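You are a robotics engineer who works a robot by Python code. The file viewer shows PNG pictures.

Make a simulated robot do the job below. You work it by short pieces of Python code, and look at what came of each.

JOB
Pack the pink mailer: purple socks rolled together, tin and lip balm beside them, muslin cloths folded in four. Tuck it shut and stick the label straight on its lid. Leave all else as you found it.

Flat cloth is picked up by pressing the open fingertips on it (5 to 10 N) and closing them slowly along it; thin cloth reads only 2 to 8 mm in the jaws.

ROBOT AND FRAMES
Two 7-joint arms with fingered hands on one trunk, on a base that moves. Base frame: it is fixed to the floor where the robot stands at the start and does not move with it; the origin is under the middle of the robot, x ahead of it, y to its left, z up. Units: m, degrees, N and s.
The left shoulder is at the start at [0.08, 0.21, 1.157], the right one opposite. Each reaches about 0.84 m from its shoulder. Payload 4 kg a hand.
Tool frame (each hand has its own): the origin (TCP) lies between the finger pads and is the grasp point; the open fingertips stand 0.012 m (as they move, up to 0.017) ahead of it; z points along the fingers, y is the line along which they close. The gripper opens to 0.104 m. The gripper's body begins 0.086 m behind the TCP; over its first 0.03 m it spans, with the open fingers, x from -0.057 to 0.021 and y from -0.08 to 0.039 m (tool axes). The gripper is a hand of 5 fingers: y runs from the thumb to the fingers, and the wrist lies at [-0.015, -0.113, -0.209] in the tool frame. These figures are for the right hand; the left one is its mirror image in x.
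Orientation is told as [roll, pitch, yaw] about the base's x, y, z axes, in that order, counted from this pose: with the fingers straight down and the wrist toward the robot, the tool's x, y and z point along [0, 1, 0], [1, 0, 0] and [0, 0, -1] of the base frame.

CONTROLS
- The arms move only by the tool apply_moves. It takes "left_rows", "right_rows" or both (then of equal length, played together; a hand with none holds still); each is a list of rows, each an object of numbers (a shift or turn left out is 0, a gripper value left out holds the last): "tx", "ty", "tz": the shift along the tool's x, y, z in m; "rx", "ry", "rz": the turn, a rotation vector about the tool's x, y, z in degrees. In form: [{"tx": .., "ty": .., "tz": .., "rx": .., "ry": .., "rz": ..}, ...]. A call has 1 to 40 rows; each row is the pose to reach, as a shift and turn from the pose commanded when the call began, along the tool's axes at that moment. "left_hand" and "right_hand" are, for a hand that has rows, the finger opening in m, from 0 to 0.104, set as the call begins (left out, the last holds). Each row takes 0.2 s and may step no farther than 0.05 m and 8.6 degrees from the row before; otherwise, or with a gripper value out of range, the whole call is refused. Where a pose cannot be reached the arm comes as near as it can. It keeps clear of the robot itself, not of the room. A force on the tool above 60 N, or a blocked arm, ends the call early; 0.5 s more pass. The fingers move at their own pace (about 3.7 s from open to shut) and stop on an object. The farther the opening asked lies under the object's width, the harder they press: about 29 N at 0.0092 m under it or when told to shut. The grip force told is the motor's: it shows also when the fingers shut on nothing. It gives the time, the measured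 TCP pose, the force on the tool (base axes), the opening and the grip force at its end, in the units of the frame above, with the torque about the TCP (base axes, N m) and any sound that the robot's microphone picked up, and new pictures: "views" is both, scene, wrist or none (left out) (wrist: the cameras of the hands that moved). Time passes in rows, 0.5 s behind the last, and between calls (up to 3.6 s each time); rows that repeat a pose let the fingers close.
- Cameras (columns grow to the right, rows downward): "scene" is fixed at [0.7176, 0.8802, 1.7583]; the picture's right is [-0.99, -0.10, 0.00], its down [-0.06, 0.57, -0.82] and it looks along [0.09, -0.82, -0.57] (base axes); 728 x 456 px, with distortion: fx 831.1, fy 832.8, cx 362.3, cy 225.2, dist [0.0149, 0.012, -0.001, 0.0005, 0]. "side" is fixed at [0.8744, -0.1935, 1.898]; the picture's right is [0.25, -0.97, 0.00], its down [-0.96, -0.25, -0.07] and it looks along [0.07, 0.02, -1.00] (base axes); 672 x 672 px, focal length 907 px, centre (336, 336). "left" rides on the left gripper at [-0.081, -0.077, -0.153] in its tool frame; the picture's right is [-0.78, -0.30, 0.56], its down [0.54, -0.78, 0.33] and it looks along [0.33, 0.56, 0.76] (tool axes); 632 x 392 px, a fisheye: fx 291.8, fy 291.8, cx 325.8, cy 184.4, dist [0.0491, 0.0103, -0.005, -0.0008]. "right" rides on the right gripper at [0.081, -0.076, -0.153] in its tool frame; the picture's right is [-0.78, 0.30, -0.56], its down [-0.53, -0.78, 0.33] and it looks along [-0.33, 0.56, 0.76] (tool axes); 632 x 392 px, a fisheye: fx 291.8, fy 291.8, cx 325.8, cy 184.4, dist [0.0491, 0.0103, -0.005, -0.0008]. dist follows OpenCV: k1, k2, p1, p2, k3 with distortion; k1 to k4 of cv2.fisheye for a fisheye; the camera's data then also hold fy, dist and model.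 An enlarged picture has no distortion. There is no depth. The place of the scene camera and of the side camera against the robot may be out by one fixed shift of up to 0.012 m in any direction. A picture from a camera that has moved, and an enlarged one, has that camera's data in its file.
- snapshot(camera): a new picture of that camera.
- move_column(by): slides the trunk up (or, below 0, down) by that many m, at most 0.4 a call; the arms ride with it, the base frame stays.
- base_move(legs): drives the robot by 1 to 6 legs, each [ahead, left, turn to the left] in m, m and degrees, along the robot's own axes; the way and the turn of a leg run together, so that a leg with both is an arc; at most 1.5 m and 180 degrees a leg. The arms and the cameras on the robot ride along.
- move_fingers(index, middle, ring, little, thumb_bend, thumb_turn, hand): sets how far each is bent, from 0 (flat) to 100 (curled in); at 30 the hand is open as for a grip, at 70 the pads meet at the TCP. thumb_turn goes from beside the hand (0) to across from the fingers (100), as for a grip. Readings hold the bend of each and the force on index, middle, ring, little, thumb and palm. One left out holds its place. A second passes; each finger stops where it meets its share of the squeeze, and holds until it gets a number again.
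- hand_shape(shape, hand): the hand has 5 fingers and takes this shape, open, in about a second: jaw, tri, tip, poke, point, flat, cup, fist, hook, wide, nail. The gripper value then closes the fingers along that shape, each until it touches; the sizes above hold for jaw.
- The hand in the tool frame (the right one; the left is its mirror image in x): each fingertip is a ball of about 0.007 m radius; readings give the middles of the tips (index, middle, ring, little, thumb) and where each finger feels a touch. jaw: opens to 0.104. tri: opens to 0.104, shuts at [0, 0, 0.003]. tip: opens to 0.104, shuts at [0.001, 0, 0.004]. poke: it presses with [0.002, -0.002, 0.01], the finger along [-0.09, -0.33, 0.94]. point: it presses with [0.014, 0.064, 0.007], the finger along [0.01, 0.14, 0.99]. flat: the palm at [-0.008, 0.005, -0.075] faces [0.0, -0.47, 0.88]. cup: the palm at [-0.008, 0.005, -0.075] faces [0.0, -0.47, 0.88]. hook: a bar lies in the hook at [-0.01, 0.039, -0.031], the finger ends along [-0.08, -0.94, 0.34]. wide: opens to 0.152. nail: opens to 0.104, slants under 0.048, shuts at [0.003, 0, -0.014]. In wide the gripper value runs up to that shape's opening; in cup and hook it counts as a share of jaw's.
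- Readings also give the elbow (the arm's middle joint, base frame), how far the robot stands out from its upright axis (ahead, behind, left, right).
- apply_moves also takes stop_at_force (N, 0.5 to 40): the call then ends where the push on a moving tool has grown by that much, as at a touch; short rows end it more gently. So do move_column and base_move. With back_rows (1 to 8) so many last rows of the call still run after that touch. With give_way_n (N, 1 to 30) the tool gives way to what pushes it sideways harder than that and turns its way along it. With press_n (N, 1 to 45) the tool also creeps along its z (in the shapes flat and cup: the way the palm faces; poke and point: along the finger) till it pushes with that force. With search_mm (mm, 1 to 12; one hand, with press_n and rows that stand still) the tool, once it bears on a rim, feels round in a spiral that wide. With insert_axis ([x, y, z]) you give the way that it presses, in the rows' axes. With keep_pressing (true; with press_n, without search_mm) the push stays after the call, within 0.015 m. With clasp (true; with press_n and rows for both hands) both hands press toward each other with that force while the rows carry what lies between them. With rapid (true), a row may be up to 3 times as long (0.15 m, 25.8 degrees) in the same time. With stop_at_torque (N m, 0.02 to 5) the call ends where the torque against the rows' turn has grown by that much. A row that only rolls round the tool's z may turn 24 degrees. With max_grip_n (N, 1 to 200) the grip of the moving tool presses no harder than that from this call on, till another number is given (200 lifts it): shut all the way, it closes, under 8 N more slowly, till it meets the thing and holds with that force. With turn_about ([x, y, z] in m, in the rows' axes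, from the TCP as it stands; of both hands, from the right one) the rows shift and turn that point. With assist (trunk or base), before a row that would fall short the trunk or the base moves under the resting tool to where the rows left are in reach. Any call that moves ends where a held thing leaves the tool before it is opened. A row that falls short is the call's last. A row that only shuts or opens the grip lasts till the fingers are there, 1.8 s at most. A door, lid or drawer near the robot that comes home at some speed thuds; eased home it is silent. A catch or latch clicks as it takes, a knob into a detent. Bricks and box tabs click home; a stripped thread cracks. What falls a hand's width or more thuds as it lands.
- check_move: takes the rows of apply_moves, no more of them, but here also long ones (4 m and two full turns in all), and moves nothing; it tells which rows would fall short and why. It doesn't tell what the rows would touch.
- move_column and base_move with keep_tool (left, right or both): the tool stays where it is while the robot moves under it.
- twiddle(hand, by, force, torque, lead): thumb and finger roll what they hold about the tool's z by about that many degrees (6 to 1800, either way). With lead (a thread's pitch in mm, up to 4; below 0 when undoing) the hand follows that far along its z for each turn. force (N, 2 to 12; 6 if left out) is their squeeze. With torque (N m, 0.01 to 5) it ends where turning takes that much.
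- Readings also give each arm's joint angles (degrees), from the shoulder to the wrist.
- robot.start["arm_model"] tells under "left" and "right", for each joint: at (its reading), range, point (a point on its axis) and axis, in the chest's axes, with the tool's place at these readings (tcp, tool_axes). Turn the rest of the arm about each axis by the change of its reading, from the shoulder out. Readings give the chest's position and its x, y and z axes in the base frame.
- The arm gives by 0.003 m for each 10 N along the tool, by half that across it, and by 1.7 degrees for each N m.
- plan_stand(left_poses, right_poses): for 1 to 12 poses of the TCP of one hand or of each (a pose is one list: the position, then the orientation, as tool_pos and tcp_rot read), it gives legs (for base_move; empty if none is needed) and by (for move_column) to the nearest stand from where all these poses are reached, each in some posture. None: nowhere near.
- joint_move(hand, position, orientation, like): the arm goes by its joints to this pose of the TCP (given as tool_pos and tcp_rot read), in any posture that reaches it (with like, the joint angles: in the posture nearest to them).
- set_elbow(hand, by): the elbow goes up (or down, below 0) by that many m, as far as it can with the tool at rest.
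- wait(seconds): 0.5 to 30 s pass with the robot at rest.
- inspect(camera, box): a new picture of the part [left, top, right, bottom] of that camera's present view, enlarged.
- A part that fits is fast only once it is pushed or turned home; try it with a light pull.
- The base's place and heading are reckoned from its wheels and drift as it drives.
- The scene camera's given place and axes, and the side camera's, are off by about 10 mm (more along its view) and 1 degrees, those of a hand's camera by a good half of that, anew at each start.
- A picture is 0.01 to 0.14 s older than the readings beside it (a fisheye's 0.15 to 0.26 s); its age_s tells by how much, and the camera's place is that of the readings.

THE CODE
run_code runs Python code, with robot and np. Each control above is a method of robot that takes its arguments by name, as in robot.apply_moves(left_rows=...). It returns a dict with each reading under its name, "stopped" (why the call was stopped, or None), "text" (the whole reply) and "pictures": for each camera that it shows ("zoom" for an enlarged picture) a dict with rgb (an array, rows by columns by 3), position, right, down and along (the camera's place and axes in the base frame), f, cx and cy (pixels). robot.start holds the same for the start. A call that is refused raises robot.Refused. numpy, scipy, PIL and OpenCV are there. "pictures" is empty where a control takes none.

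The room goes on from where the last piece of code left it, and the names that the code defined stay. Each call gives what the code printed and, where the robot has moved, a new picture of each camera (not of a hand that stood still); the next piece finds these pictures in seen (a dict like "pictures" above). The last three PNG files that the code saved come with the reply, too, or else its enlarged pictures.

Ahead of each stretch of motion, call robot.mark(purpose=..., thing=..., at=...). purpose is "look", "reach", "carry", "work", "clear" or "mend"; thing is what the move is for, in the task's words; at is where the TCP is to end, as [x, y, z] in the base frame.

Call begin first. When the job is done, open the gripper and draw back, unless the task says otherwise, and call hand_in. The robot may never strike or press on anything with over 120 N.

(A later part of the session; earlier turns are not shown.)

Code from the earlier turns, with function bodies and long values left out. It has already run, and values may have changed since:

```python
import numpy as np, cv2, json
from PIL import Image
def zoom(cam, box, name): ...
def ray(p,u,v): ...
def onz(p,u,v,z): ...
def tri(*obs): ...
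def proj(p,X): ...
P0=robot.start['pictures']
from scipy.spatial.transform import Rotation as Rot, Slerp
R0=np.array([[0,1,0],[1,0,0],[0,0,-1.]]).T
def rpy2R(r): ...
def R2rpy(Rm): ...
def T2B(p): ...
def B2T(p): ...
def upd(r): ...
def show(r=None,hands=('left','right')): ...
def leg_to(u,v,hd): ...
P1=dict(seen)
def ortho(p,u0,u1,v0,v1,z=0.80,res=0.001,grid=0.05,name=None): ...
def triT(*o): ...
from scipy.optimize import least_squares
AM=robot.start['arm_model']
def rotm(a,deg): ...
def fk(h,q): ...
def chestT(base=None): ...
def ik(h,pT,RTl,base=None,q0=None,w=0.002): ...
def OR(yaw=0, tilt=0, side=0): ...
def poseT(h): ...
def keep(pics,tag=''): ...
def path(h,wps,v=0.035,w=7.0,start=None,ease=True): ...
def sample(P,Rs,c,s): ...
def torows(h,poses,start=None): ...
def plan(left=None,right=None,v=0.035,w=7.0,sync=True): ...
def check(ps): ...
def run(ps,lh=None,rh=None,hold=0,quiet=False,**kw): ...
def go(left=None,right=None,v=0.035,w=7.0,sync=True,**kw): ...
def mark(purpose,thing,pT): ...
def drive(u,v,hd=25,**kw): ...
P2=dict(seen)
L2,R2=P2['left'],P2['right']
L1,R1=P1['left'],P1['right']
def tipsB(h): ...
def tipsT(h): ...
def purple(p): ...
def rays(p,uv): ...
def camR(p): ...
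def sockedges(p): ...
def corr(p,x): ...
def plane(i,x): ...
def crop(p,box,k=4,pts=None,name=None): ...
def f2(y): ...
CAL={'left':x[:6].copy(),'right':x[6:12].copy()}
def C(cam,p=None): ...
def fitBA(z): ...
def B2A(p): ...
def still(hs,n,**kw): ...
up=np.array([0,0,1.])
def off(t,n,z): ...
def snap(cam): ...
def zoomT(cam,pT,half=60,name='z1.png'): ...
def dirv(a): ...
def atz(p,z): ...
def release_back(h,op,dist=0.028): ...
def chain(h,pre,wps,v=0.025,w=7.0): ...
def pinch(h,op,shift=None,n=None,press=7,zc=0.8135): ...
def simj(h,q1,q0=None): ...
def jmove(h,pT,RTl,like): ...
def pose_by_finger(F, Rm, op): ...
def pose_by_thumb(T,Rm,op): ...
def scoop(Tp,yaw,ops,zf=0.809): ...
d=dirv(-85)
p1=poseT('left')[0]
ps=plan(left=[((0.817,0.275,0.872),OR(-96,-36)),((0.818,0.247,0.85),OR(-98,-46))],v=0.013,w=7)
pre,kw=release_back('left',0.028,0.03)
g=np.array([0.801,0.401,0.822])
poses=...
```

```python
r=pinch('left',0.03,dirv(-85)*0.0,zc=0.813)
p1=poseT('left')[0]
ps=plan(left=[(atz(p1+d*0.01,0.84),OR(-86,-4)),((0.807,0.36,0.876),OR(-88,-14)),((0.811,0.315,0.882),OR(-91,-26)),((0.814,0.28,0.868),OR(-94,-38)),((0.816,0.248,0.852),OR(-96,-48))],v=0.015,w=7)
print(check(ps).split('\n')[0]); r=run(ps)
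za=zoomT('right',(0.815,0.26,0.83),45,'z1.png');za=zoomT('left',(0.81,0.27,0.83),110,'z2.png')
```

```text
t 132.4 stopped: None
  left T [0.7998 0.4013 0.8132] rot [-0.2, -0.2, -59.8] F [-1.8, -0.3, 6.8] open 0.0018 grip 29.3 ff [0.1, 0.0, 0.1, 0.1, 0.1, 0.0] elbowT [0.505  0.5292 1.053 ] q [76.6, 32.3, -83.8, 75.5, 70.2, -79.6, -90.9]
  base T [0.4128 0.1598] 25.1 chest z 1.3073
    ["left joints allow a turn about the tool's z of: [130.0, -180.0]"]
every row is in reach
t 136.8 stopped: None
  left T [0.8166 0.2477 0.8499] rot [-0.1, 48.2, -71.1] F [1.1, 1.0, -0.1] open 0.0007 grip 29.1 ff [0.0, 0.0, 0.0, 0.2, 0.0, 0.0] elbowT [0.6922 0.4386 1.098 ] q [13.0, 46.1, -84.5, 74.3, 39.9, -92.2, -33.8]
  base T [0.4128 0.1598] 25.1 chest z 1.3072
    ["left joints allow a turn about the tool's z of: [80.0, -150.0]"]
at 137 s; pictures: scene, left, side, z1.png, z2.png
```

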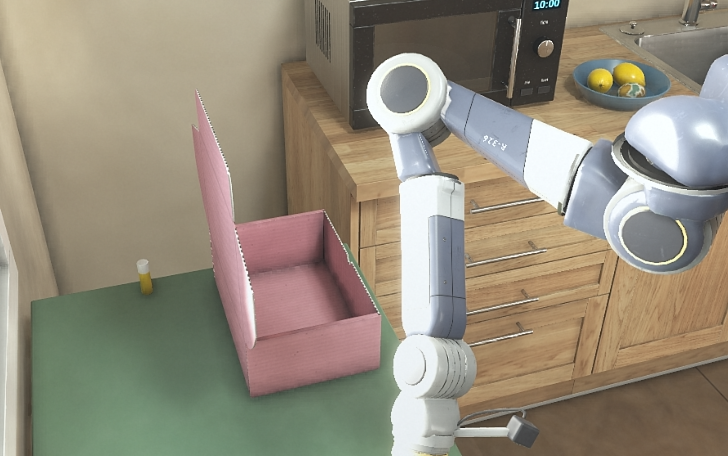

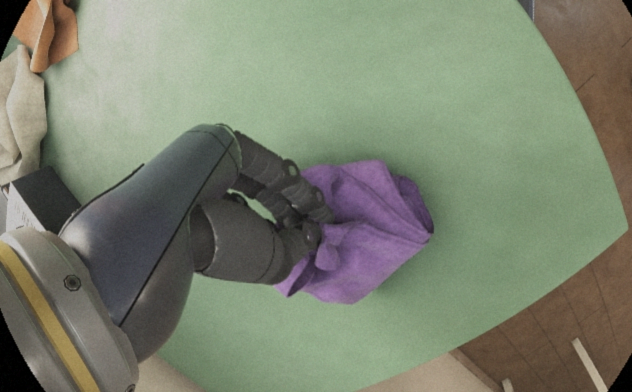

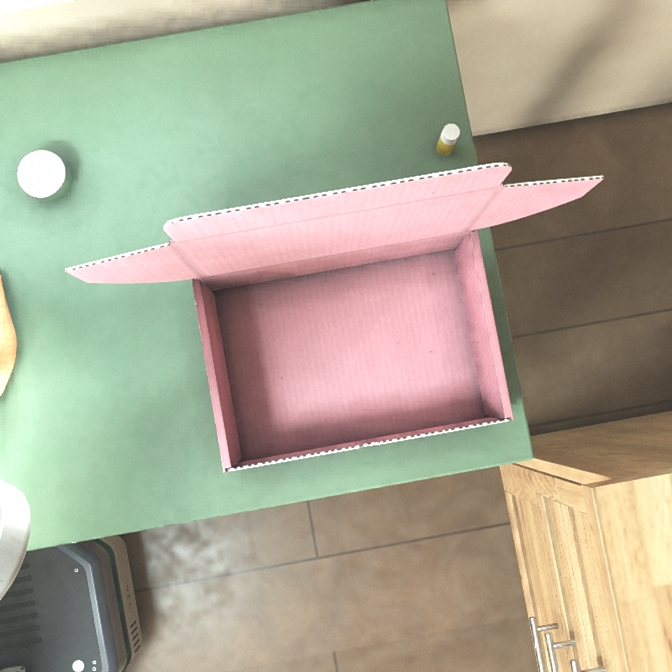

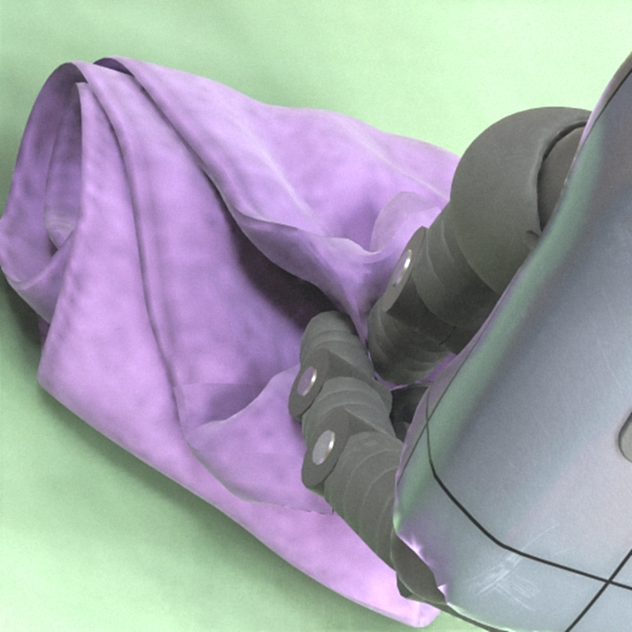

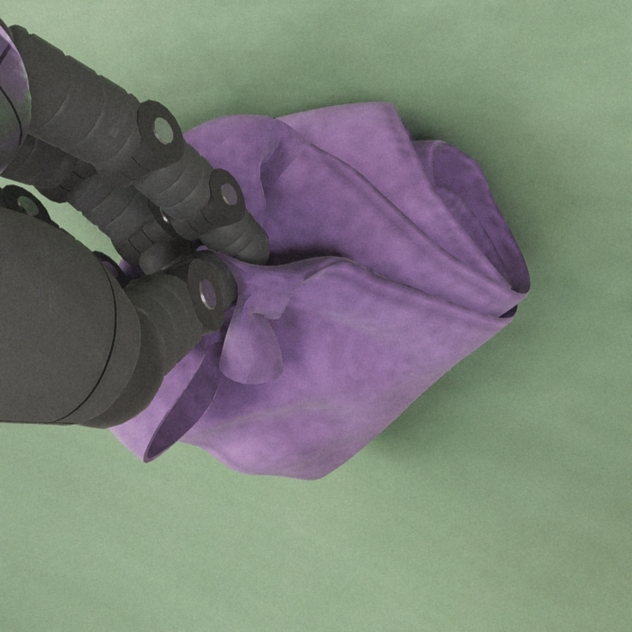

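```python
T0=tipsT('left')[4]; print(T0); d=dirv(-96)
pre=[pose_by_thumb(atz(T0+d*s,z),OR(-96,t),o) for s,z,t,o in [(-0.002,0.856,-48,0.002),(-0.003,0.858,-45,0.006),(-0.003,0.859,-40,0.012),(0.0,0.859,-34,0.018),(0.006,0.858,-28,0.024),(0.016,0.855,-23,0.028),(0.028,0.851,-20,0.028),(0.040,0.848,-18,0.028),(0.052,0.846,-16,0.028),(0.062,0.85,-14,0.028)]]
poses=chain('left',pre,[((0.812,0.19,0.89),OR(-96,-10)),((0.82,0.25,0.92),OR(-100,-5))],v=0.025)
print(check({'left':poses}).split('\n')[0])
r=run({'left':poses},lh=0.028)
za=zoomT('right',(0.815,0.26,0.83),45,'z1.png');za=zoomT('left',(0.81,0.26,0.83),80,'z2.png')
im=ortho(snap('left'),0.72,0.92,0.15,0.38,z=0.825,res=0.0004,name='o1.png')
```

```text
[0.8161 0.2443 0.8491]
every row is in reach
t 140.3 stopped: None
  left T [0.8203 0.2509 0.9191] rot [0.4, 5.0, -75.0] F [0.1, 0.1, -0.2] open 0.0284 grip 0.0 ff [0.0, 0.0, 0.0, 0.1, 0.0, 0.0] elbowT [0.6092 0.5137 1.073 ] q [43.8, 39.5, -73.9, 89.4, 67.3, -85.9, -65.5]
  base T [0.4128 0.1598] 25.1 chest z 1.3077
    ["left joints allow a turn about the tool's z of: [140.0, -210.0]"]
at 140 s; pictures: scene, left, side, z1.png, z2.png, o1.png
```

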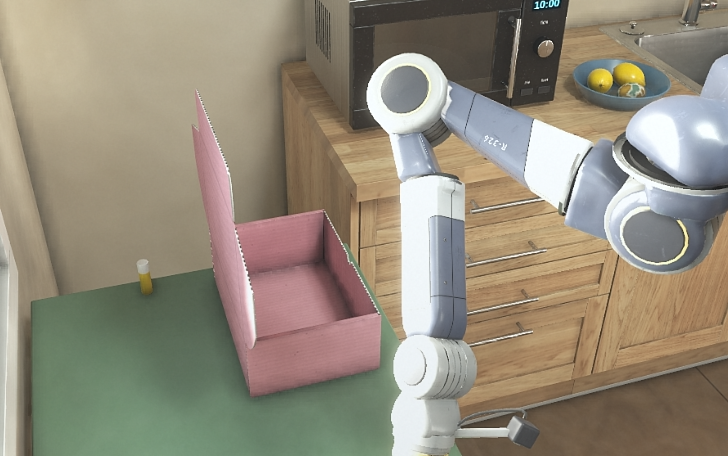

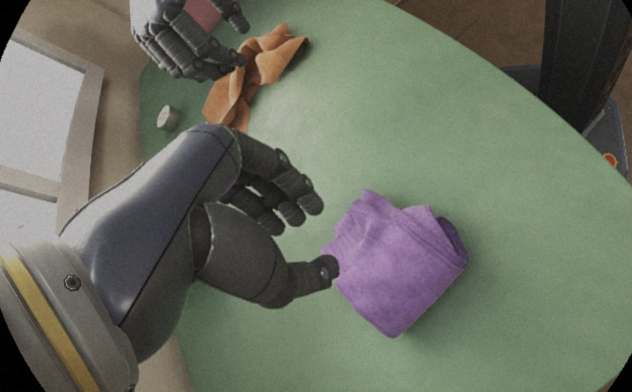

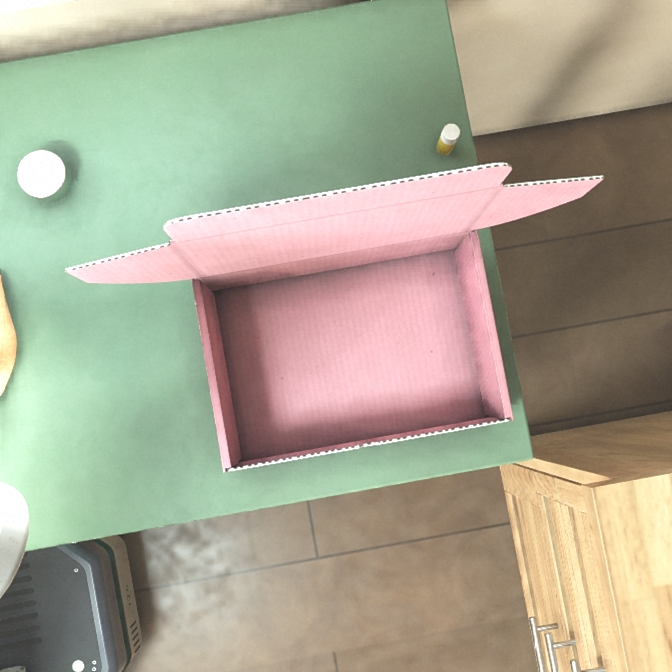

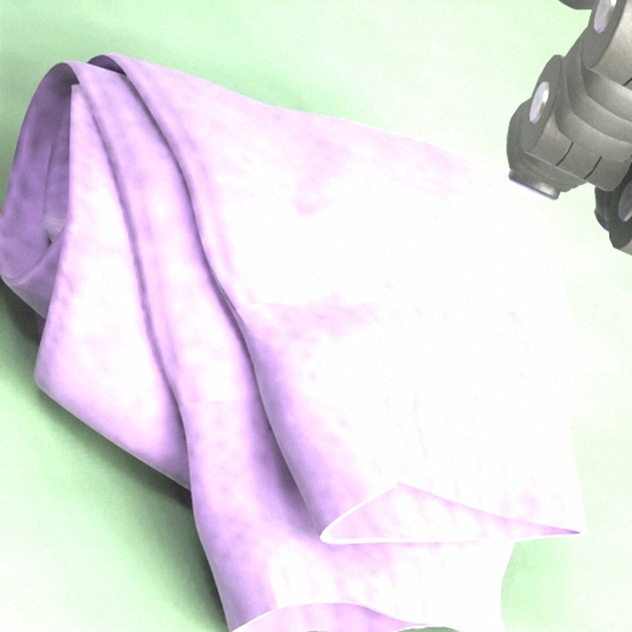

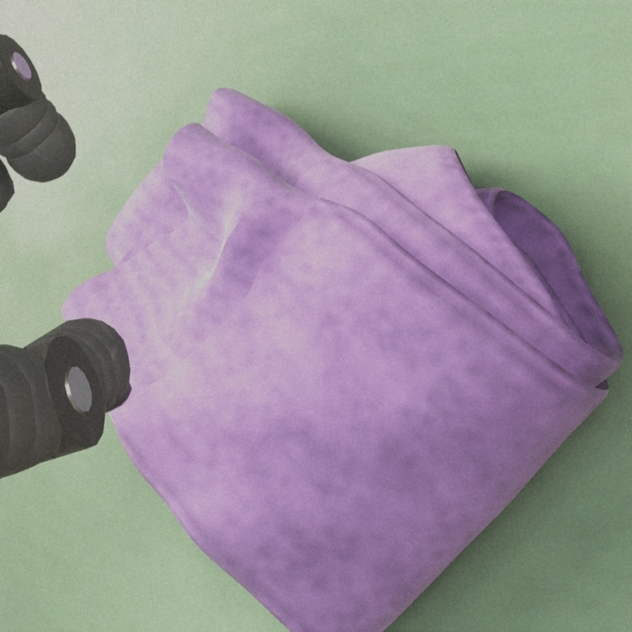

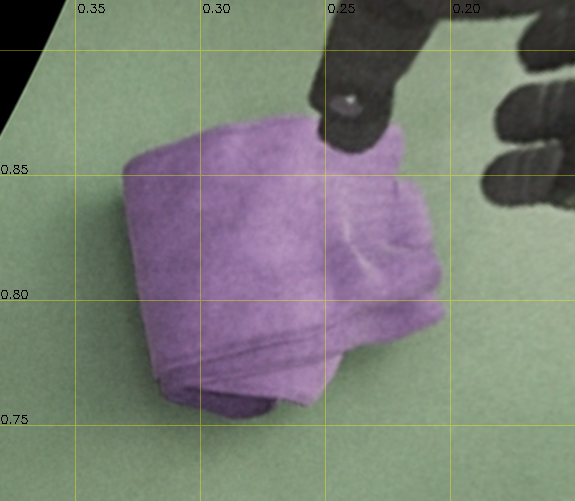

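```python
g=np.array([0.810,0.274,0.8165]); Rg=OR(-97,0)
mark('reach','purple socks',g)
r=run(plan(left=[(atz(g,0.88),Rg)],v=0.006),lh=0.104,hold=4,quiet=True)
r=go(left=[(g,Rg)],v=0.012,stop_at_force=8)
print(tipsT('left'))
za=zoomT('right',(0.815,0.26,0.83),55,'z1.png')
```

```text
t 145.9 stopped: None
  left T [0.8102 0.2743 0.817 ] rot [-0.1, -0.1, -71.8] F [-0.2, -0.3, 0.9] open 0.103 grip 0.1 ff [0.1, 0.0, 0.0, 0.1, 0.1, 0.0] elbowT [0.5569 0.4961 1.043 ] q [53.2, 29.1, -78.1, 76.1, 65.7, -77.0, -83.7]
  base T [0.4128 0.1598] 25.1 chest z 1.3076
    ["left joints allow a turn about the tool's z of: [130.0, -30.0]"]
[[0.7971 0.2184 0.8141]
 [0.8134 0.214  0.8128]
 [0.8314 0.2116 0.8171]
 [0.8463 0.2131 0.8359]
 [0.8172 0.3341 0.8157]]
at 146 s; pictures: scene, left, side, z1.png
```

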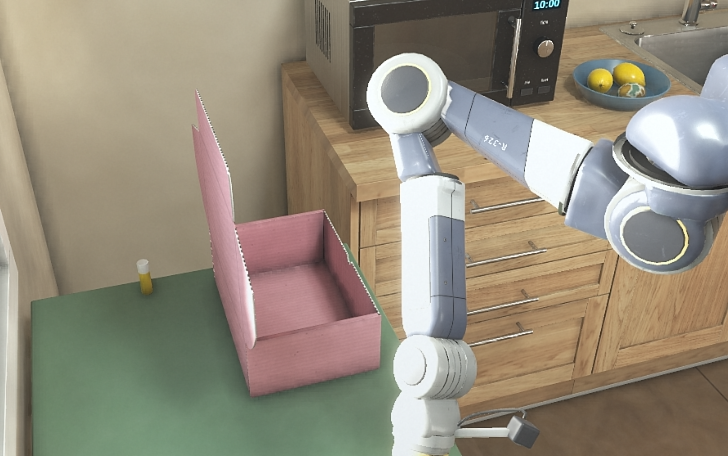

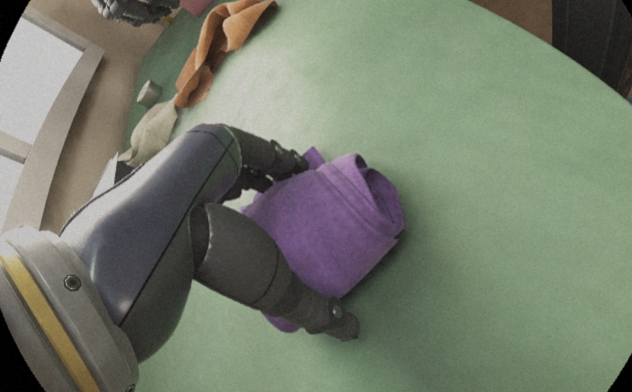

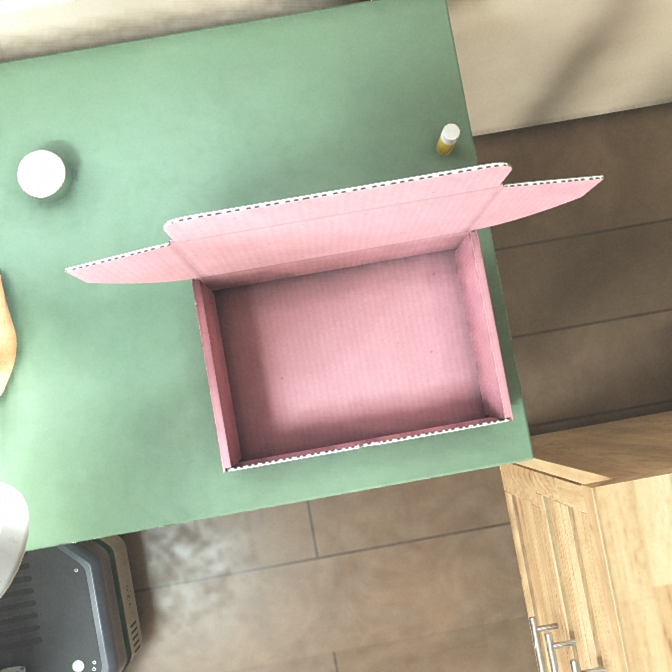

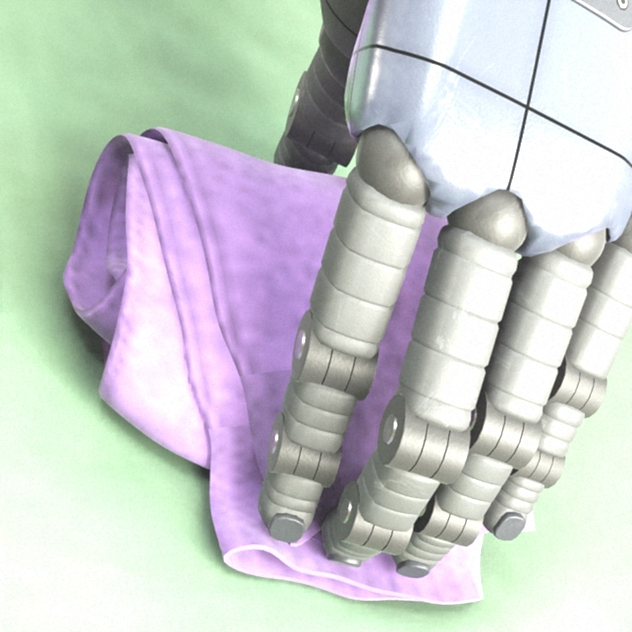

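```python
r=run({'left':[(atz(g,0.8145),Rg)]},lh=0.032,hold=11)
print(tipsT('left'))
za=zoomT('right',(0.815,0.27,0.83),55,'z1.png');za=zoomT('left',(0.81,0.27,0.84),110,'z2.png')
```

```text
t 149.2 stopped: None
  left T [0.8101 0.2737 0.8149] rot [0.0, 0.1, -72.3] F [-0.1, -0.2, 2.0] open 0.0211 grip 1.2 ff [0.1, 0.1, 0.1, 0.1, 0.0, 0.0] elbowT [0.5587 0.4953 1.044 ] q [52.7, 29.2, -78.1, 75.6, 65.7, -76.8, -84.0]
  base T [0.4128 0.1598] 25.1 chest z 1.3076
    ["left joints allow a turn about the tool's z of: [130.0, -30.0]"]
[[0.8022 0.258  0.8116]
 [0.8184 0.2541 0.811 ]
 [0.8349 0.2575 0.8145]
 [0.8493 0.2545 0.8271]
 [0.8116 0.2943 0.8115]]
at 149 s; pictures: scene, left, side, z1.png, z2.png
```

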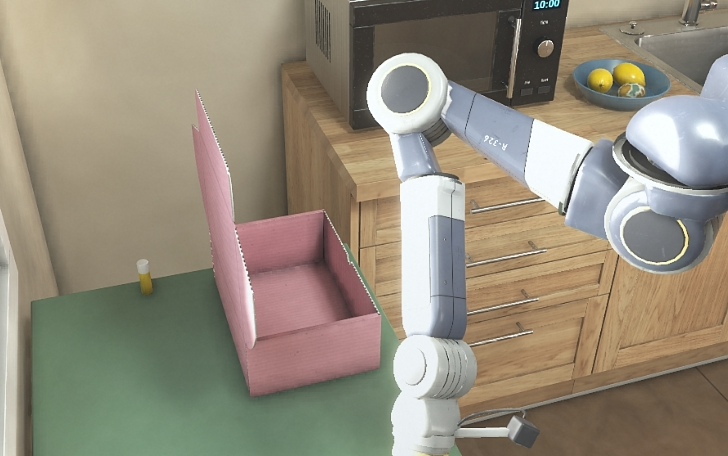

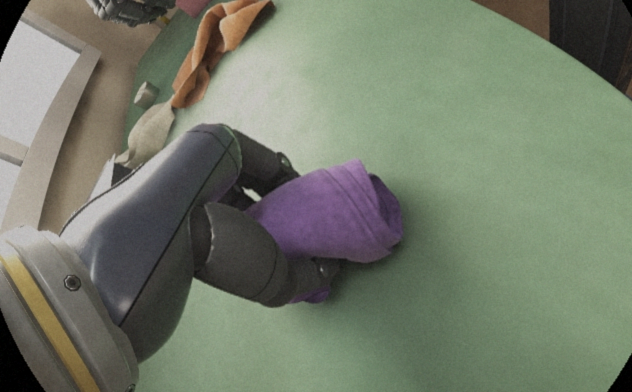

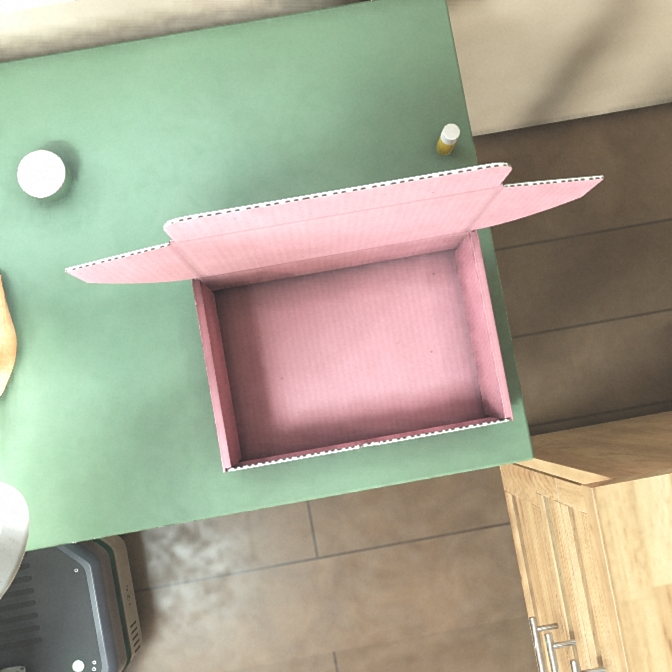

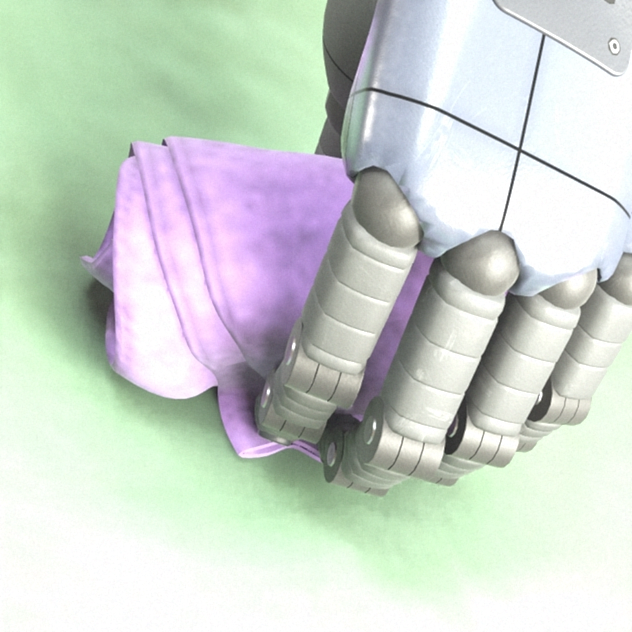

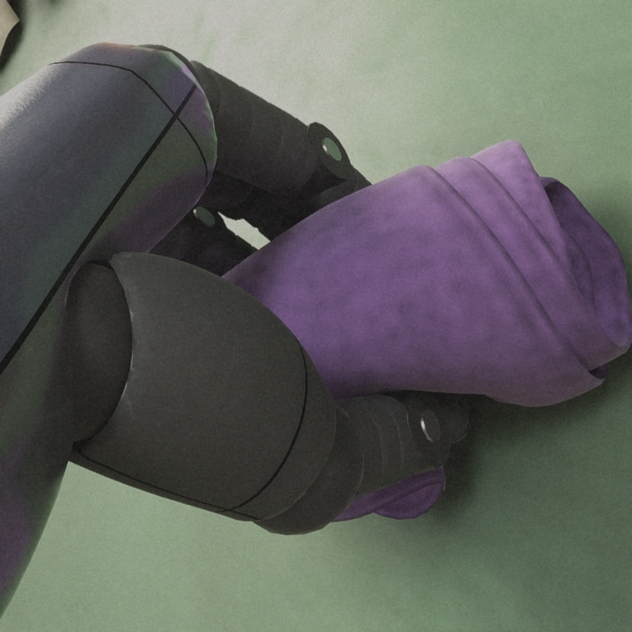

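```python
def sheet(items,name,half=14,k=8,cols=6):
    tiles=[]
    for lab,p,(u,v) in items:
        u0,v0=int(round(u))-half,int(round(v))-half
        pad=cv2.copyMakeBorder(p['rgb'],40,40,40,40,cv2.BORDER_CONSTANT)
        t=cv2.resize(pad[v0+40:v0+40+2*half+1,u0+40:u0+40+2*half+1],None,fx=k,fy=k,interpolation=cv2.INTER_CUBIC)
        c=(int((u-u0+.5)*k),int((v-v0+.5)*k)); cv2.circle(t,c,2,(255,0,0),-1); cv2.circle(t,c,5*k,(255,255,0),1)
        cv2.putText(t,lab,(3,14),0,0.45,(0,0,255),1); tiles.append(t)
    while len(tiles)%cols: tiles.append(np.zeros_like(tiles[0]))
    Image.fromarray(np.vstack([np.hstack(tiles[i:i+cols]) for i in range(0,len(tiles),cols)])).save(name)
S,D=P0['scene'],P0['side']; L0,R0c=P0['left'],P0['right']
OBS={'FLt':[('S',S,(381,314)),('D',D,(225,471)),('R',R0c,(211,3))],
'FRt':[('S',S,(324,210)),('D',D,(511,419)),('R',R0c,(386,80))],
'BLt':[('D',D,(193,280)),('R',R2,(316,362))],
'FLb':[('S',S,(380,367)),('R',R0c,(194,57)),('L',L0,(432,42)),('R',R1,(332,362))],
'tFR':[('S',S,(347,244)),('D',D,(533,457)),('R',R0c,(363,135))],
'balm':[('S',S,(142,263)),('D',D,(451,131)),('R',R2,(445,345))],
'tin':[('D',D,(42,173)),('L',L0,(251,67)),('R',R2,(283,247))],
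'tuckR':[('S',S,(196,91)),('D',D,(508,165))],'wingR':[('S',S,(193,126)),('D',D,(603,178))],
'cnt':[('S',S,(357,190)),('D',D,(595,485))],
'thumbs':[('S',S,(618,390)),('S',S,(577,199)),('S',P1['scene'],(483,310)),('S',P2['scene'],(286,330))]}
sheet([(k+' '+c,p,uv) for k,v in OBS.items() for c,p,uv in v],'o1.png',cols=6,k=7)
```

```text
at 149 s; pictures: o1.png
```

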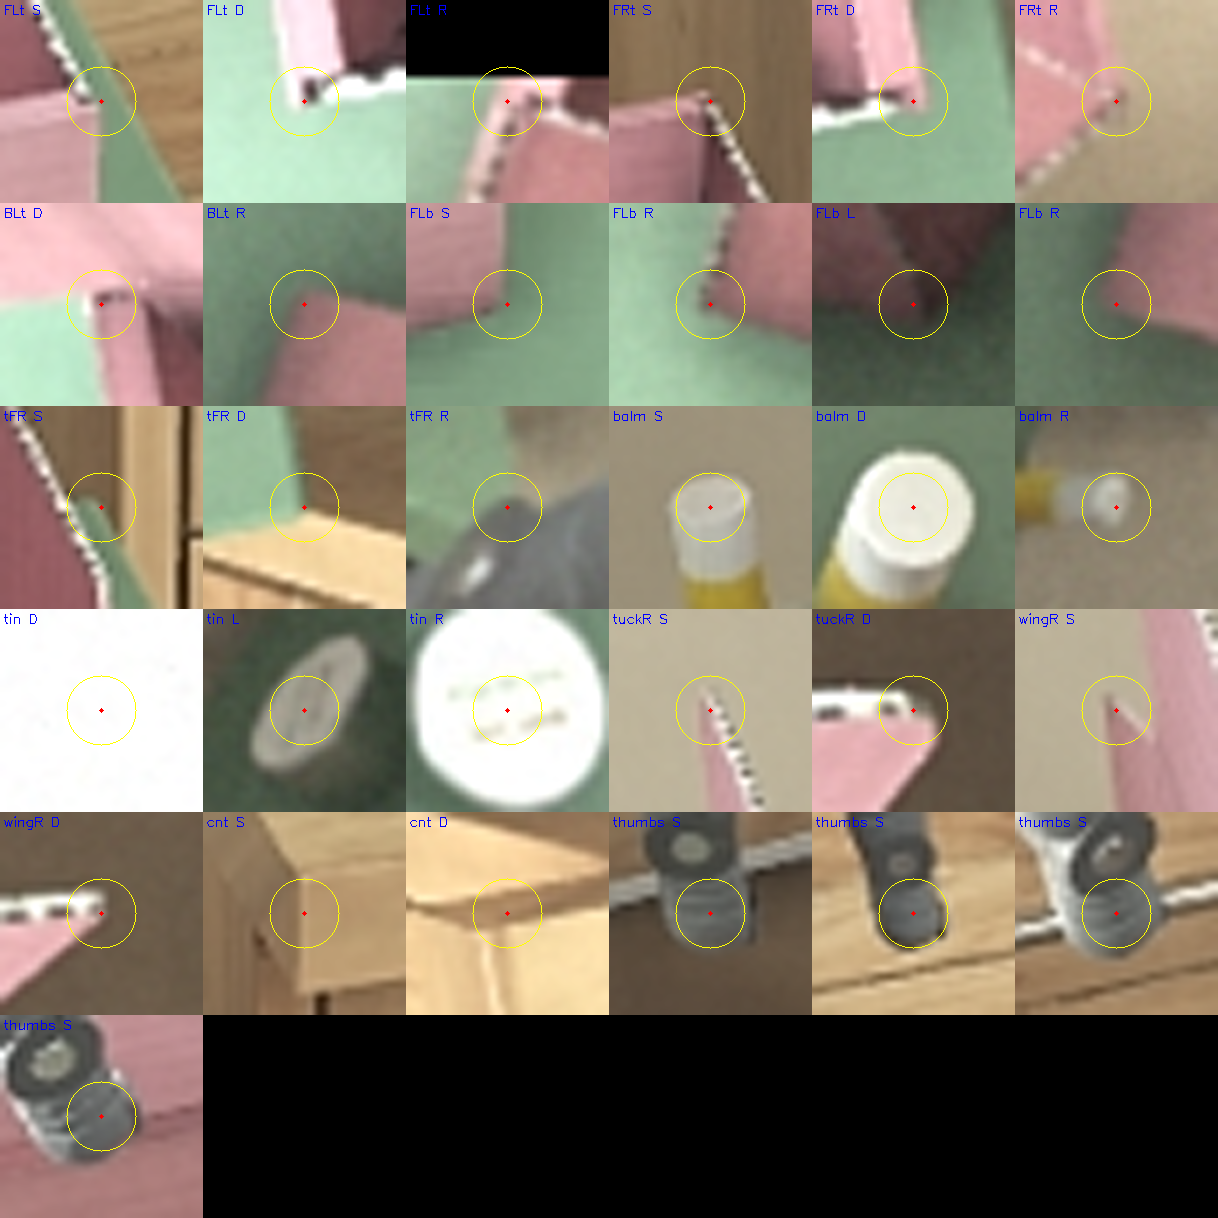

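```python
OBS={'FLt':[('S',S,(380.5,314.3)),('D',D,(223.5,471.8)),('R',R0c,(209.5,2.0))],
'FRt':[('S',S,(323.5,209.3)),('D',D,(512.8,420.3)),('R',R0c,(387,79.5))],
'BLb':[('S',S,(251,396.5)),('R',R2,(315.5,360.3))],
'FLb':[('S',S,(379.3,367.7)),('R',R0c,(193,57.3)),('L',L0,(433.5,43.8)),('R',R1,(331.5,362.5))],
'tFR':[('S',S,(345,242.3)),('D',D,(533.3,458))],
'balm':[('S',S,(142.3,262)),('D',D,(451.3,131)),('R',R2,(444.3,344.2))],
'tin':[('D',D,(41.5,173.5)),('L',L0,(251.5,66)),('R',R2,(283.2,246.5)),('L',L2,(626,46))][:3],
'wingR':[('S',S,(191.8,123.5)),('D',D,(603.3,176.5))],
'cnt':[('S',S,(356.7,184.5)),('D',D,(593.5,487))]}
def thumbB(pos,rot): return np.array(pos)+rpy2R(rot)@np.array([0,-0.0588,-0.0015])
TH_=[(S,thumbB([0.5078,0.0983,0.9925],[-0.1,0.2,0.1]),(618,389.5)),(S,thumbB([0.5205,-0.3124,1.0208],[0.2,0.1,-0.1]),(576.7,199.3)),
     (P1['scene'],thumbB([0.6941,0.1961,1.1707],[0.2,0.2,24.5]),(483,310)),(P2['scene'],thumbB(T2B([0.9288,-0.1523,1.1706]),[0.2,0.2,24.9]),(285.7,330))]
names=list(OBS); X0=np.array([tri(*[(p,*uv) for c,p,uv in OBS[n]])[0] for n in names])
edgesD=[(0,554),(270,505.5)]
def fb(y):
    xs,xd=y[:6],y[6:12]; X=y[12:].reshape(-1,3); r=[]
    for n,Xn in zip(names,X):
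        for c,p,uv in OBS[n]:
            q={'S':lambda:corr(p,xs),'D':lambda:corr(p,xd),'R':lambda:C('right',p),'L':lambda:C('left',p)}[c]()
            r+=list((proj(q,Xn)[0]-uv)/(1.0 if c in'SD' else 1.2))
        if n in('BLb','FLb','tFR'): r.append((Xn[2]-0.80)/0.002)
    for p,Xn,uv in TH_: r+=list((proj(corr(p,xs),Xn)[0]-uv)/2)
    r.append((B2T(onz(corr(D,xd),0,554,0.80))[0]-0.6075)/0.002)
    r+=list(xs[:3]/1)+list(xd[:3]/1)+list(xs[3:]/10)+list(xd[3:]/10)
    return np.array(r)
s_=least_squares(fb,np.r_[np.zeros(12),X0.ravel()],x_scale=np.r_[np.ones(12),np.full(X0.size,0.001)]); y=s_.x
print(y[:12],np.abs(s_.fun).max(),np.sqrt(np.mean(s_.fun**2)))
CAL['scene']=y[:6].copy(); CAL['side']=y[6:12].copy()
for n,Xn in zip(names,y[12:].reshape(-1,3)): print(n,B2T(Xn))
Dc,Sc=C('side',D),C('scene',S)
for nm,q,z in [('wingL',(66,270),1.1),('tuckL',(168,222),1.187),('tuckR',(508,165),1.187),('BLt',(192,279),0.912),('BRt',(478,231),0.912),('floorBL',(215,291),0.803),('floorBR',(456,250),0.803),('floorFL',(241,460),0.803),('floorFR',(487,416),0.803),('tableR',(443,0),0.8),('counter2',(610,670),0.93)]:
    print(nm,B2T(onz(Dc,*q,z)))
print('counter back',B2T(onz(Sc,281,65,0.93)),'microwave',B2T(onz(Sc,352,131,0.93)),B2T(onz(Sc,305,62,0.93)))
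```

```text
[  0.0934   0.6838  -0.2732   4.979   -5.498  -13.6917   0.1826   0.4111
   0.6845  -3.4734   4.3491  -1.6124] 1.9582480605799901 0.6655080948062794
FLt [ 0.6564 -0.4144  0.9198]
FRt [ 0.6516 -0.7303  0.9199]
BLb [ 0.8676 -0.4266  0.8   ]
FLb [ 0.6561 -0.4195  0.8037]
tFR [ 0.596  -0.7687  0.8014]
balm [ 0.9879 -0.7375  0.8731]
tin [ 1.0388 -0.2554  0.8374]
wingR [ 0.8625 -0.8255  1.0833]
cnt [ 0.5636 -0.8025  0.9123]
wingL [ 0.8671 -0.3329  1.1   ]
tuckL [ 0.8722 -0.4414  1.187 ]
tuckR [ 0.8663 -0.7163  1.187 ]
BLt [ 0.8689 -0.4177  0.912 ]
BRt [ 0.8616 -0.7365  0.912 ]
floorBL [ 0.867  -0.4289  0.803 ]
floorBR [ 0.8608 -0.727   0.803 ]
floorFL [ 0.6604 -0.4227  0.803 ]
floorFR [ 0.6557 -0.7233  0.803 ]
tableR [ 1.1737 -0.7746  0.8   ]
counter2 [ 0.378 -0.775  0.93 ]
counter back [ 0.5664 -1.3593  0.93  ] microwave [ 0.5105 -0.982   0.93  ] [ 0.5053 -1.3585  0.93  ]
at 149 s; pictures: none, as the robot has not moved
```

```python
def boxd(P,lo,hi):
    q=np.maximum(np.array(lo)-P,P-np.array(hi)); return np.linalg.norm(np.maximum(q,0),axis=1)+np.minimum(q.max(1),0)
OB={'lid':((0.862,-0.737,0.8),(0.872,-0.416,1.13)),'tuck':((0.862,-0.722,1.1),(0.874,-0.435,1.197)),
'wingR':((0.858,-0.83,0.97),(0.868,-0.737,1.125)),'wingR2':((0.858,-0.79,0.93),(0.868,-0.737,1.0)),
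'wingL':((0.862,-0.416,0.97),(0.874,-0.325,1.125)),'wingL2':((0.862,-0.416,0.93),(0.874,-0.365,1.0)),
'wallF':((0.650,-0.733,0.8),(0.660,-0.414,0.92)),'wallL':((0.654,-0.428,0.8),(0.868,-0.414,0.92)),'wallR':((0.650,-0.738,0.8),(0.865,-0.721,0.92)),
'table':((0.595,-0.775,0.7),(1.22,0.47,0.80)),'counter':((-1,-1.4,0),(0.568,-0.785,0.915)),'micro':((0,-1.4,0.9),(0.52,-0.97,1.25)),'wall':((1.205,-2,0),(2,2,3)),'sill':((1.15,-2,0.98),(2,2,3)),
'disp':((1.04,0.0,0.8),(1.17,0.125,0.87))}
def handpts(h,p,Rm,op=0.04):
    sx=1 if h=='right' else -1; y=op/2+0.007
    L_=[((0.006,y,0.004),.008),((-0.011,y,0.004),.008),((-0.028,y,0),.008),((-0.043,y,-0.014),.008),((0,-y,0.003),.009),
        ((0.008,0.022+y*0.55,-0.04),.011),((-0.044,0.02+y*0.55,-0.05),.011),((0.01,0.022,-0.09),.015),((-0.042,0.02,-0.09),.015),((0,-0.018-y*0.7,-0.035),.013),((0.0,-0.05,-0.085),.024),
        ((-0.002,-0.02,-0.115),.026),((-0.032,-0.02,-0.115),.026),((-0.015,-0.06,-0.15),.042),((0.081,-0.076,-0.155),.028),((0.05,-0.10,-0.17),.015)]
    X=np.array([[sx*a[0],a[1],a[2]] for a,r_ in L_]); return p+X@Rm.T,np.array([r_ for a,r_ in L_])
def armpts(pts):
    X=[];rr=[]
    for a,b,r_ in[(pts[1],pts[3],0.055),(pts[3],pts[5],0.048),(pts[5],pts[6],0.05)]:
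        for f_ in np.linspace(0,1,9): X.append(a+(b-a)*f_); rr.append(r_)
    X+= [pts[3],pts[5]]; rr+=[0.06,0.058]
    return np.array(X),np.array(rr)
def clear(h,p,Rm,pts=None,op=0.04,skip=()):
    X,rr=handpts(h,np.array(p),Rm,op)
    if pts is not None:
        X2,r2=armpts(pts); X=np.vstack([X,X2]); rr=np.r_[rr,r2]
    ds={k:(boxd(X,*b)-rr) for k,b in OB.items() if k not in skip}
    k=min(ds,key=lambda k:ds[k].min()); return round(float(ds[k].min()),3),k,int(ds[k].argmin())
def geo(h,p,Rm,base,sw):
    c,A=chestT(base); sx=1 if h=='right' else -1
    S_=c+A@np.array([0.077,-0.21*sx,0]); W=p+Rm@np.array([-0.015*sx,-0.113,-0.209]); J7=W+Rm@np.array([0,0.6,0.8])*0.07
    v=W-S_; L_=np.linalg.norm(v)
    if L_>0.59: return None
    n=v/L_; dn=np.array([0,0,-1.]); dn=dn-n*(dn@n); dn/=np.linalg.norm(dn); out=np.cross(n,dn)*(-sx)
    e=S_+v/2+np.sqrt(0.09-L_**2/4)*(dn*np.cos(np.radians(sw))+out*np.sin(np.radians(sw)))
    flex=np.degrees(np.arccos(np.clip((W-e)@(J7-W)/0.3/0.07,-1,1)))
    return [S_,S_,S_,e,e,W,J7],flex
res=[]
balm=np.array([0.988,-0.7375,0.855])
for bu,bv,hd in[(0.40,-0.45,0),(0.44,-0.44,0),(0.42,-0.44,15),(0.44,-0.43,25),(0.44,-0.45,-15)]:
  for z in(1.2,1.307,1.44):
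    base=(bu,bv,hd,z); best=[]
    for ya in range(-30,121,15):
      for ti in range(-30,46,15):
        for si in range(-75,76,15):
          Rm=rotm([0,0,1],ya)@rotm([1,0,0],si)@rotm([0,1,0],-ti)@R0
          if abs(Rm[2,1])>0.27: continue
          hc=clear('right',balm,Rm,op=0.05)
          if hc[0]<0.008: continue
          for sw in(0,30,60,90):
            g_=geo('right',balm,Rm,base,sw)
            if g_ is None or g_[1]>105: continue
            X,rr=armpts(g_[0]); dmin=min((boxd(X,*b)-rr).min() for b in OB.values())
            best.append((round(min(dmin,hc[0]+0.02),3),round(dmin,3),hc[0],ya,ti,si,sw,g_[0][3].round(2).tolist()))
    best.sort(reverse=True); print(base,best[:2])
```

```text
(0.4, -0.45, 0, 1.2) [(0.043, np.float64(0.052), 0.023, 75, 45, -75, 90, [0.62, -0.87, 1.04]), (0.043, np.float64(0.043), 0.023, 90, 30, -75, 90, [0.62, -0.88, 1.05])]
(0.4, -0.45, 0, 1.307) [(np.float64(0.01), np.float64(0.01), 0.02, 90, 15, -30, 90, [0.66, -0.85, 1.16]), (np.float64(0.008), np.float64(0.008), 0.01, 75, 30, -60, 90, [0.61, -0.85, 1.12])]
(0.4, -0.45, 0, 1.44) [(np.float64(-0.04), np.float64(-0.04), 0.034, -30, 0, -15, 60, [0.67, -0.73, 1.22]), (np.float64(-0.04), np.float64(-0.04), 0.032, -15, -15, 15, 30, [0.65, -0.75, 1.21])]
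(0.44, -0.44, 0, 1.2) [(0.043, np.float64(0.052), 0.023, 75, 45, -75, 90, [0.62, -0.88, 1.04]), (0.043, np.float64(0.043), 0.023, 90, 30, -75, 90, [0.62, -0.89, 1.05])]
(0.44, -0.44, 0, 1.307) [(np.float64(0.034), np.float64(0.034), 0.016, 0, 0, 60, 90, [0.65, -0.85, 1.13]), (np.float64(0.034), np.float64(0.034), 0.016, 0, 0, 60, 60, [0.63, -0.83, 1.1])]
(0.44, -0.44, 0, 1.44) [(np.float64(-0.028), np.float64(-0.028), 0.019, 30, -15, 0, 90, [0.71, -0.8, 1.26]), (np.float64(-0.034), np.float64(-0.034), 0.026, -15, -15, 30, 90, [0.68, -0.81, 1.24])]
(0.42, -0.44, 15, 1.2) [(0.043, np.float64(0.052), 0.023, 75, 45, -75, 90, [0.62, -0.87, 1.04]), (0.043, np.float64(0.043), 0.023, 90, 30, -75, 90, [0.62, -0.87, 1.05])]
(0.42, -0.44, 15, 1.307) [(np.float64(0.034), np.float64(0.034), 0.016, 0, 0, 60, 90, [0.65, -0.84, 1.13]), (np.float64(0.032), np.float64(0.032), 0.016, 0, 0, 60, 60, [0.64, -0.81, 1.09])]
(0.42, -0.44, 15, 1.44) [(np.float64(-0.028), np.float64(-0.028), 0.019, 30, -15, 0, 90, [0.71, -0.81, 1.26]), (np.float64(-0.03), np.float64(-0.03), 0.032, 15, -15, 15, 90, [0.72, -0.79, 1.26])]
(0.44, -0.43, 25, 1.2) [(0.043, np.float64(0.052), 0.023, 75, 45, -75, 90, [0.63, -0.84, 1.04]), (0.043, np.float64(0.043), 0.023, 90, 30, -75, 90, [0.63, -0.85, 1.05])]
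(0.44, -0.43, 25, 1.307) [(np.float64(0.031), np.float64(0.031), 0.016, 0, 0, 60, 90, [0.66, -0.82, 1.13]), (np.float64(0.03), np.float64(0.03), 0.02, 120, 0, -75, 90, [0.68, -0.8, 1.12])]
(0.44, -0.43, 25, 1.44) [(np.float64(0.004), np.float64(0.004), 0.011, 90, -15, 0, 90, [0.76, -0.77, 1.26]), (np.float64(-0.005), np.float64(-0.005), 0.022, 105, -15, 0, 90, [0.78, -0.75, 1.26])]
(0.44, -0.45, -15, 1.2) [(0.043, np.float64(0.052), 0.023, 75, 45, -75, 90, [0.62, -0.87, 1.04]), (0.043, np.float64(0.047), 0.023, 75, 45, -75, 60, [0.61, -0.85, 1.01])]
(0.44, -0.45, -15, 1.307) [(np.float64(0.008), np.float64(0.008), 0.02, 90, 15, -30, 90, [0.66, -0.84, 1.16]), (np.float64(0.008), np.float64(0.008), 0.01, 75, 30, -60, 90, [0.61, -0.85, 1.12])]
(0.44, -0.45, -15, 1.44) [(np.float64(-0.039), np.float64(-0.039), 0.014, 15, -15, -30, 90, [0.69, -0.73, 1.25]), (np.float64(-0.04), np.float64(-0.04), 0.034, -30, 0, -15, 60, [0.67, -0.71, 1.23])]
at 149 s; pictures: none, as the robot has not moved
```

```python
def OS(ya,si,ti=0): return rotm([0,0,1],ya)@rotm([1,0,0],si)@rotm([0,1,0],-ti)@R0
for base in[(0.44,-0.44,0,1.22),(0.44,-0.44,10,1.22),(0.46,-0.43,10,1.25),(0.45,-0.43,20,1.25),(0.46,-0.44,0,1.25)]:
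    best=[]
    for ya in range(-20,61,5):
        for si in range(10,86,5):
          for zt in (0.853,0.86):
            Rm=OS(ya,si); pb=atz(balm,zt); hc=clear('right',pb,Rm,op=0.05,skip=('table',)); ht=clear('right',pb,Rm,op=0.05)
            if ht[0]<0.008: continue
            for sw in(20,45,70,90):
                g_=geo('right',pb,Rm,base,sw)
                if g_ is None or g_[1]>105: continue
                X,rr=armpts(g_[0]); dmin=min((boxd(X,*b)-rr).min() for b in OB.values())
                best.append((round(float(min(dmin,hc[0])),3),round(float(dmin),3),hc,ht[0],ya,si,zt,sw,g_[0][3].round(2).tolist()))
    best.sort(reverse=True); print(base); [print('   ',b) for b in best[:2]]
    b=best[0]; q,e,er,pts=ik('right',atz(balm,b[6]),OS(b[4],b[5]),base,q0=[40,60,-100,30,30,-60,0]); print('    q',q.round(0),round(e,4),pts[3].round(2),clear('right',atz(balm,b[6]),OS(b[4],b[5]),pts,skip=('table',)))
```

```text
(0.44, -0.44, 0, 1.22)
    (0.047, 0.048, (0.047, 'wingR', 14), 0.016, 10, 70, 0.86, 90, [0.67, -0.86, 1.07])
    (0.045, 0.045, (0.047, 'wingR', 14), 0.016, 10, 70, 0.86, 70, [0.66, -0.85, 1.05])
    q [ 45.  51. -36.  19. 104. -87. -35.] 0.0 [ 0.67 -0.81  1.02] (0.035, 'wingR', 30)
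(0.44, -0.44, 10, 1.22)
    (0.049, 0.054, (0.049, 'wingR', 14), 0.012, 5, 80, 0.86, 90, [0.67, -0.85, 1.05])
    (0.049, 0.054, (0.049, 'wingR', 14), 0.012, 5, 80, 0.86, 70, [0.66, -0.84, 1.03])
    q [ 62.  44. -35.  23. 107. -91. -32.] 0.0 [ 0.67 -0.79  0.99] (0.033, 'wallR', 43)
(0.46, -0.43, 10, 1.25)
    (0.044, 0.049, (0.044, 'wingR', 14), 0.01, 0, 85, 0.86, 90, [0.68, -0.83, 1.06])
    (0.044, 0.049, (0.044, 'wingR', 14), 0.01, 0, 85, 0.86, 70, [0.67, -0.81, 1.04])
    q [ 62.  42. -31.  15. 108. -92. -38.] 0.0 [ 0.68 -0.78  1.02] (0.044, 'wingR', 14)
(0.45, -0.43, 20, 1.25)
    (0.039, 0.039, (0.042, 'wingR', 14), 0.014, 5, 75, 0.86, 90, [0.68, -0.83, 1.07])
    (0.038, 0.038, (0.04, 'wingR', 14), 0.019, 10, 65, 0.86, 90, [0.68, -0.84, 1.09])
    q [ 78.  43. -37.  22. 102. -93. -38.] 0.0 [ 0.69 -0.77  1.02] (0.025, 'wingR', 30)
(0.46, -0.44, 0, 1.25)
    (0.044, 0.044, (0.047, 'wingR', 14), 0.016, 10, 70, 0.86, 90, [0.68, -0.85, 1.08])
    (0.043, 0.043, (0.045, 'wingR', 14), 0.022, 15, 60, 0.86, 90, [0.68, -0.87, 1.1])
    q [ 45.  48. -36.  17. 103. -88. -40.] 0.0 [ 0.68 -0.81  1.04] (0.031, 'wingR', 30)
at 149 s; pictures: none, as the robot has not moved
```

```python
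def ik2(h,pT,RTl,sw,base=None,q0=None):
    g_=geo(h,np.array(pT),RTl,base,sw)
    if g_ is None: return None
    c,A=chestT(base); p=A.T@(np.array(pT)-c); Rg=A.T@RTl; E_=A.T@(g_[0][3]-c)
    rg=np.array(AM[h]['range']); lo,hi=rg[:,0]+2,rg[:,1]-2; lo=lo.copy(); lo[1]=3
    best=None
    for qq in([q0] if q0 is not None else [[50,40,-70,100,30,-70,0],[20,40,-40,60,60,-70,-30],[70,40,-120,100,0,-50,30]]):
        def f(q):
            P,Rm,pts=fk(h,q); return np.r_[(P-p)*100,Rot.from_matrix(Rm@Rg.T).as_rotvec()*20,(pts[3]-E_)*3]
        s_=least_squares(f,np.clip(qq,lo+.1,hi-.1),bounds=(lo,hi))
        if best is None or s_.cost<best.cost-1e-4: best=s_
    P,Rm,pts=fk(h,best.x); return best.x,np.linalg.norm(P-p),[c+A@x for x in pts]
mark('carry','purple socks',(0.812,-0.49,0.82))
r=run({'left':[(atz(g,0.815),Rg)]*2+[(atz(g,z),Rg) for z in(0.82,0.83,0.843,0.858,0.872)]},lh=0.022)
za=zoomT('right',(0.815,0.27,0.86),55,'z1.png')
for sw in(20,35,50):
    q,e,pts=ik2('right',(0.72,-0.20,1.04),OR(10),sw); print(sw,q.round(0),round(e,4),pts[3].round(2),pts[5].round(2))
simj('right',ik2('right',(0.72,-0.20,1.04),OR(10),35)[0])
```

```text
t 151.1 stopped: None
  left T [0.8094 0.2748 0.8713] rot [0.0, 0.2, -72.3] F [-1.4, -0.8, -0.9] open 0.0213 grip 2.2 ff [0.1, 0.1, 0.0, 0.0, 0.1, 0.0] elbowT [0.5637 0.5084 1.052 ] q [54.1, 32.3, -77.2, 85.0, 67.1, -83.0, -76.4]
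  base T [0.4128 0.1598] 25.1 chest z 1.3073
    ["left joints allow a turn about the tool's z of: [140.0, -200.0]"]
20 [ 105.   18.  -54.  127.   49. -107.  -32.] 0.0 [ 0.45 -0.13  1.02] [ 0.61 -0.23  1.25]
35 [ 105.   19.  -54.  127.   49. -107.  -31.] 0.0002 [ 0.45 -0.13  1.02] [ 0.61 -0.23  1.25]
50 [ 105.   19.  -54.  127.   49. -107.  -31.] 0.0003 [ 0.45 -0.13  1.02] [ 0.61 -0.23  1.25]
    [0.778 0.032 0.936] z axis [ 0. -0. -1.] elbow [ 0.67 -0.29  1.35]
    [0.817 0.042 0.963] z axis [ 0.14  0.   -0.99] elbow [ 0.63 -0.31  1.28]
    [0.851 0.014 0.999] z axis [ 0.21 -0.04 -0.98] elbow [ 0.57 -0.32  1.21]
    [ 0.863 -0.044  1.03 ] z axis [ 0.21 -0.1  -0.97] elbow [ 0.52 -0.3   1.14]
    [ 0.843 -0.113  1.048] z axis [ 0.15 -0.13 -0.98] elbow [ 0.48 -0.26  1.09]
    [ 0.791 -0.172  1.051] z axis [ 0.07 -0.1  -0.99] elbow [ 0.45 -0.19  1.05]
    [ 0.72 -0.2   1.04] z axis [-0.  0. -1.] elbow [ 0.45 -0.13  1.02]
at 151 s; pictures: scene, left, side, z1.png
```

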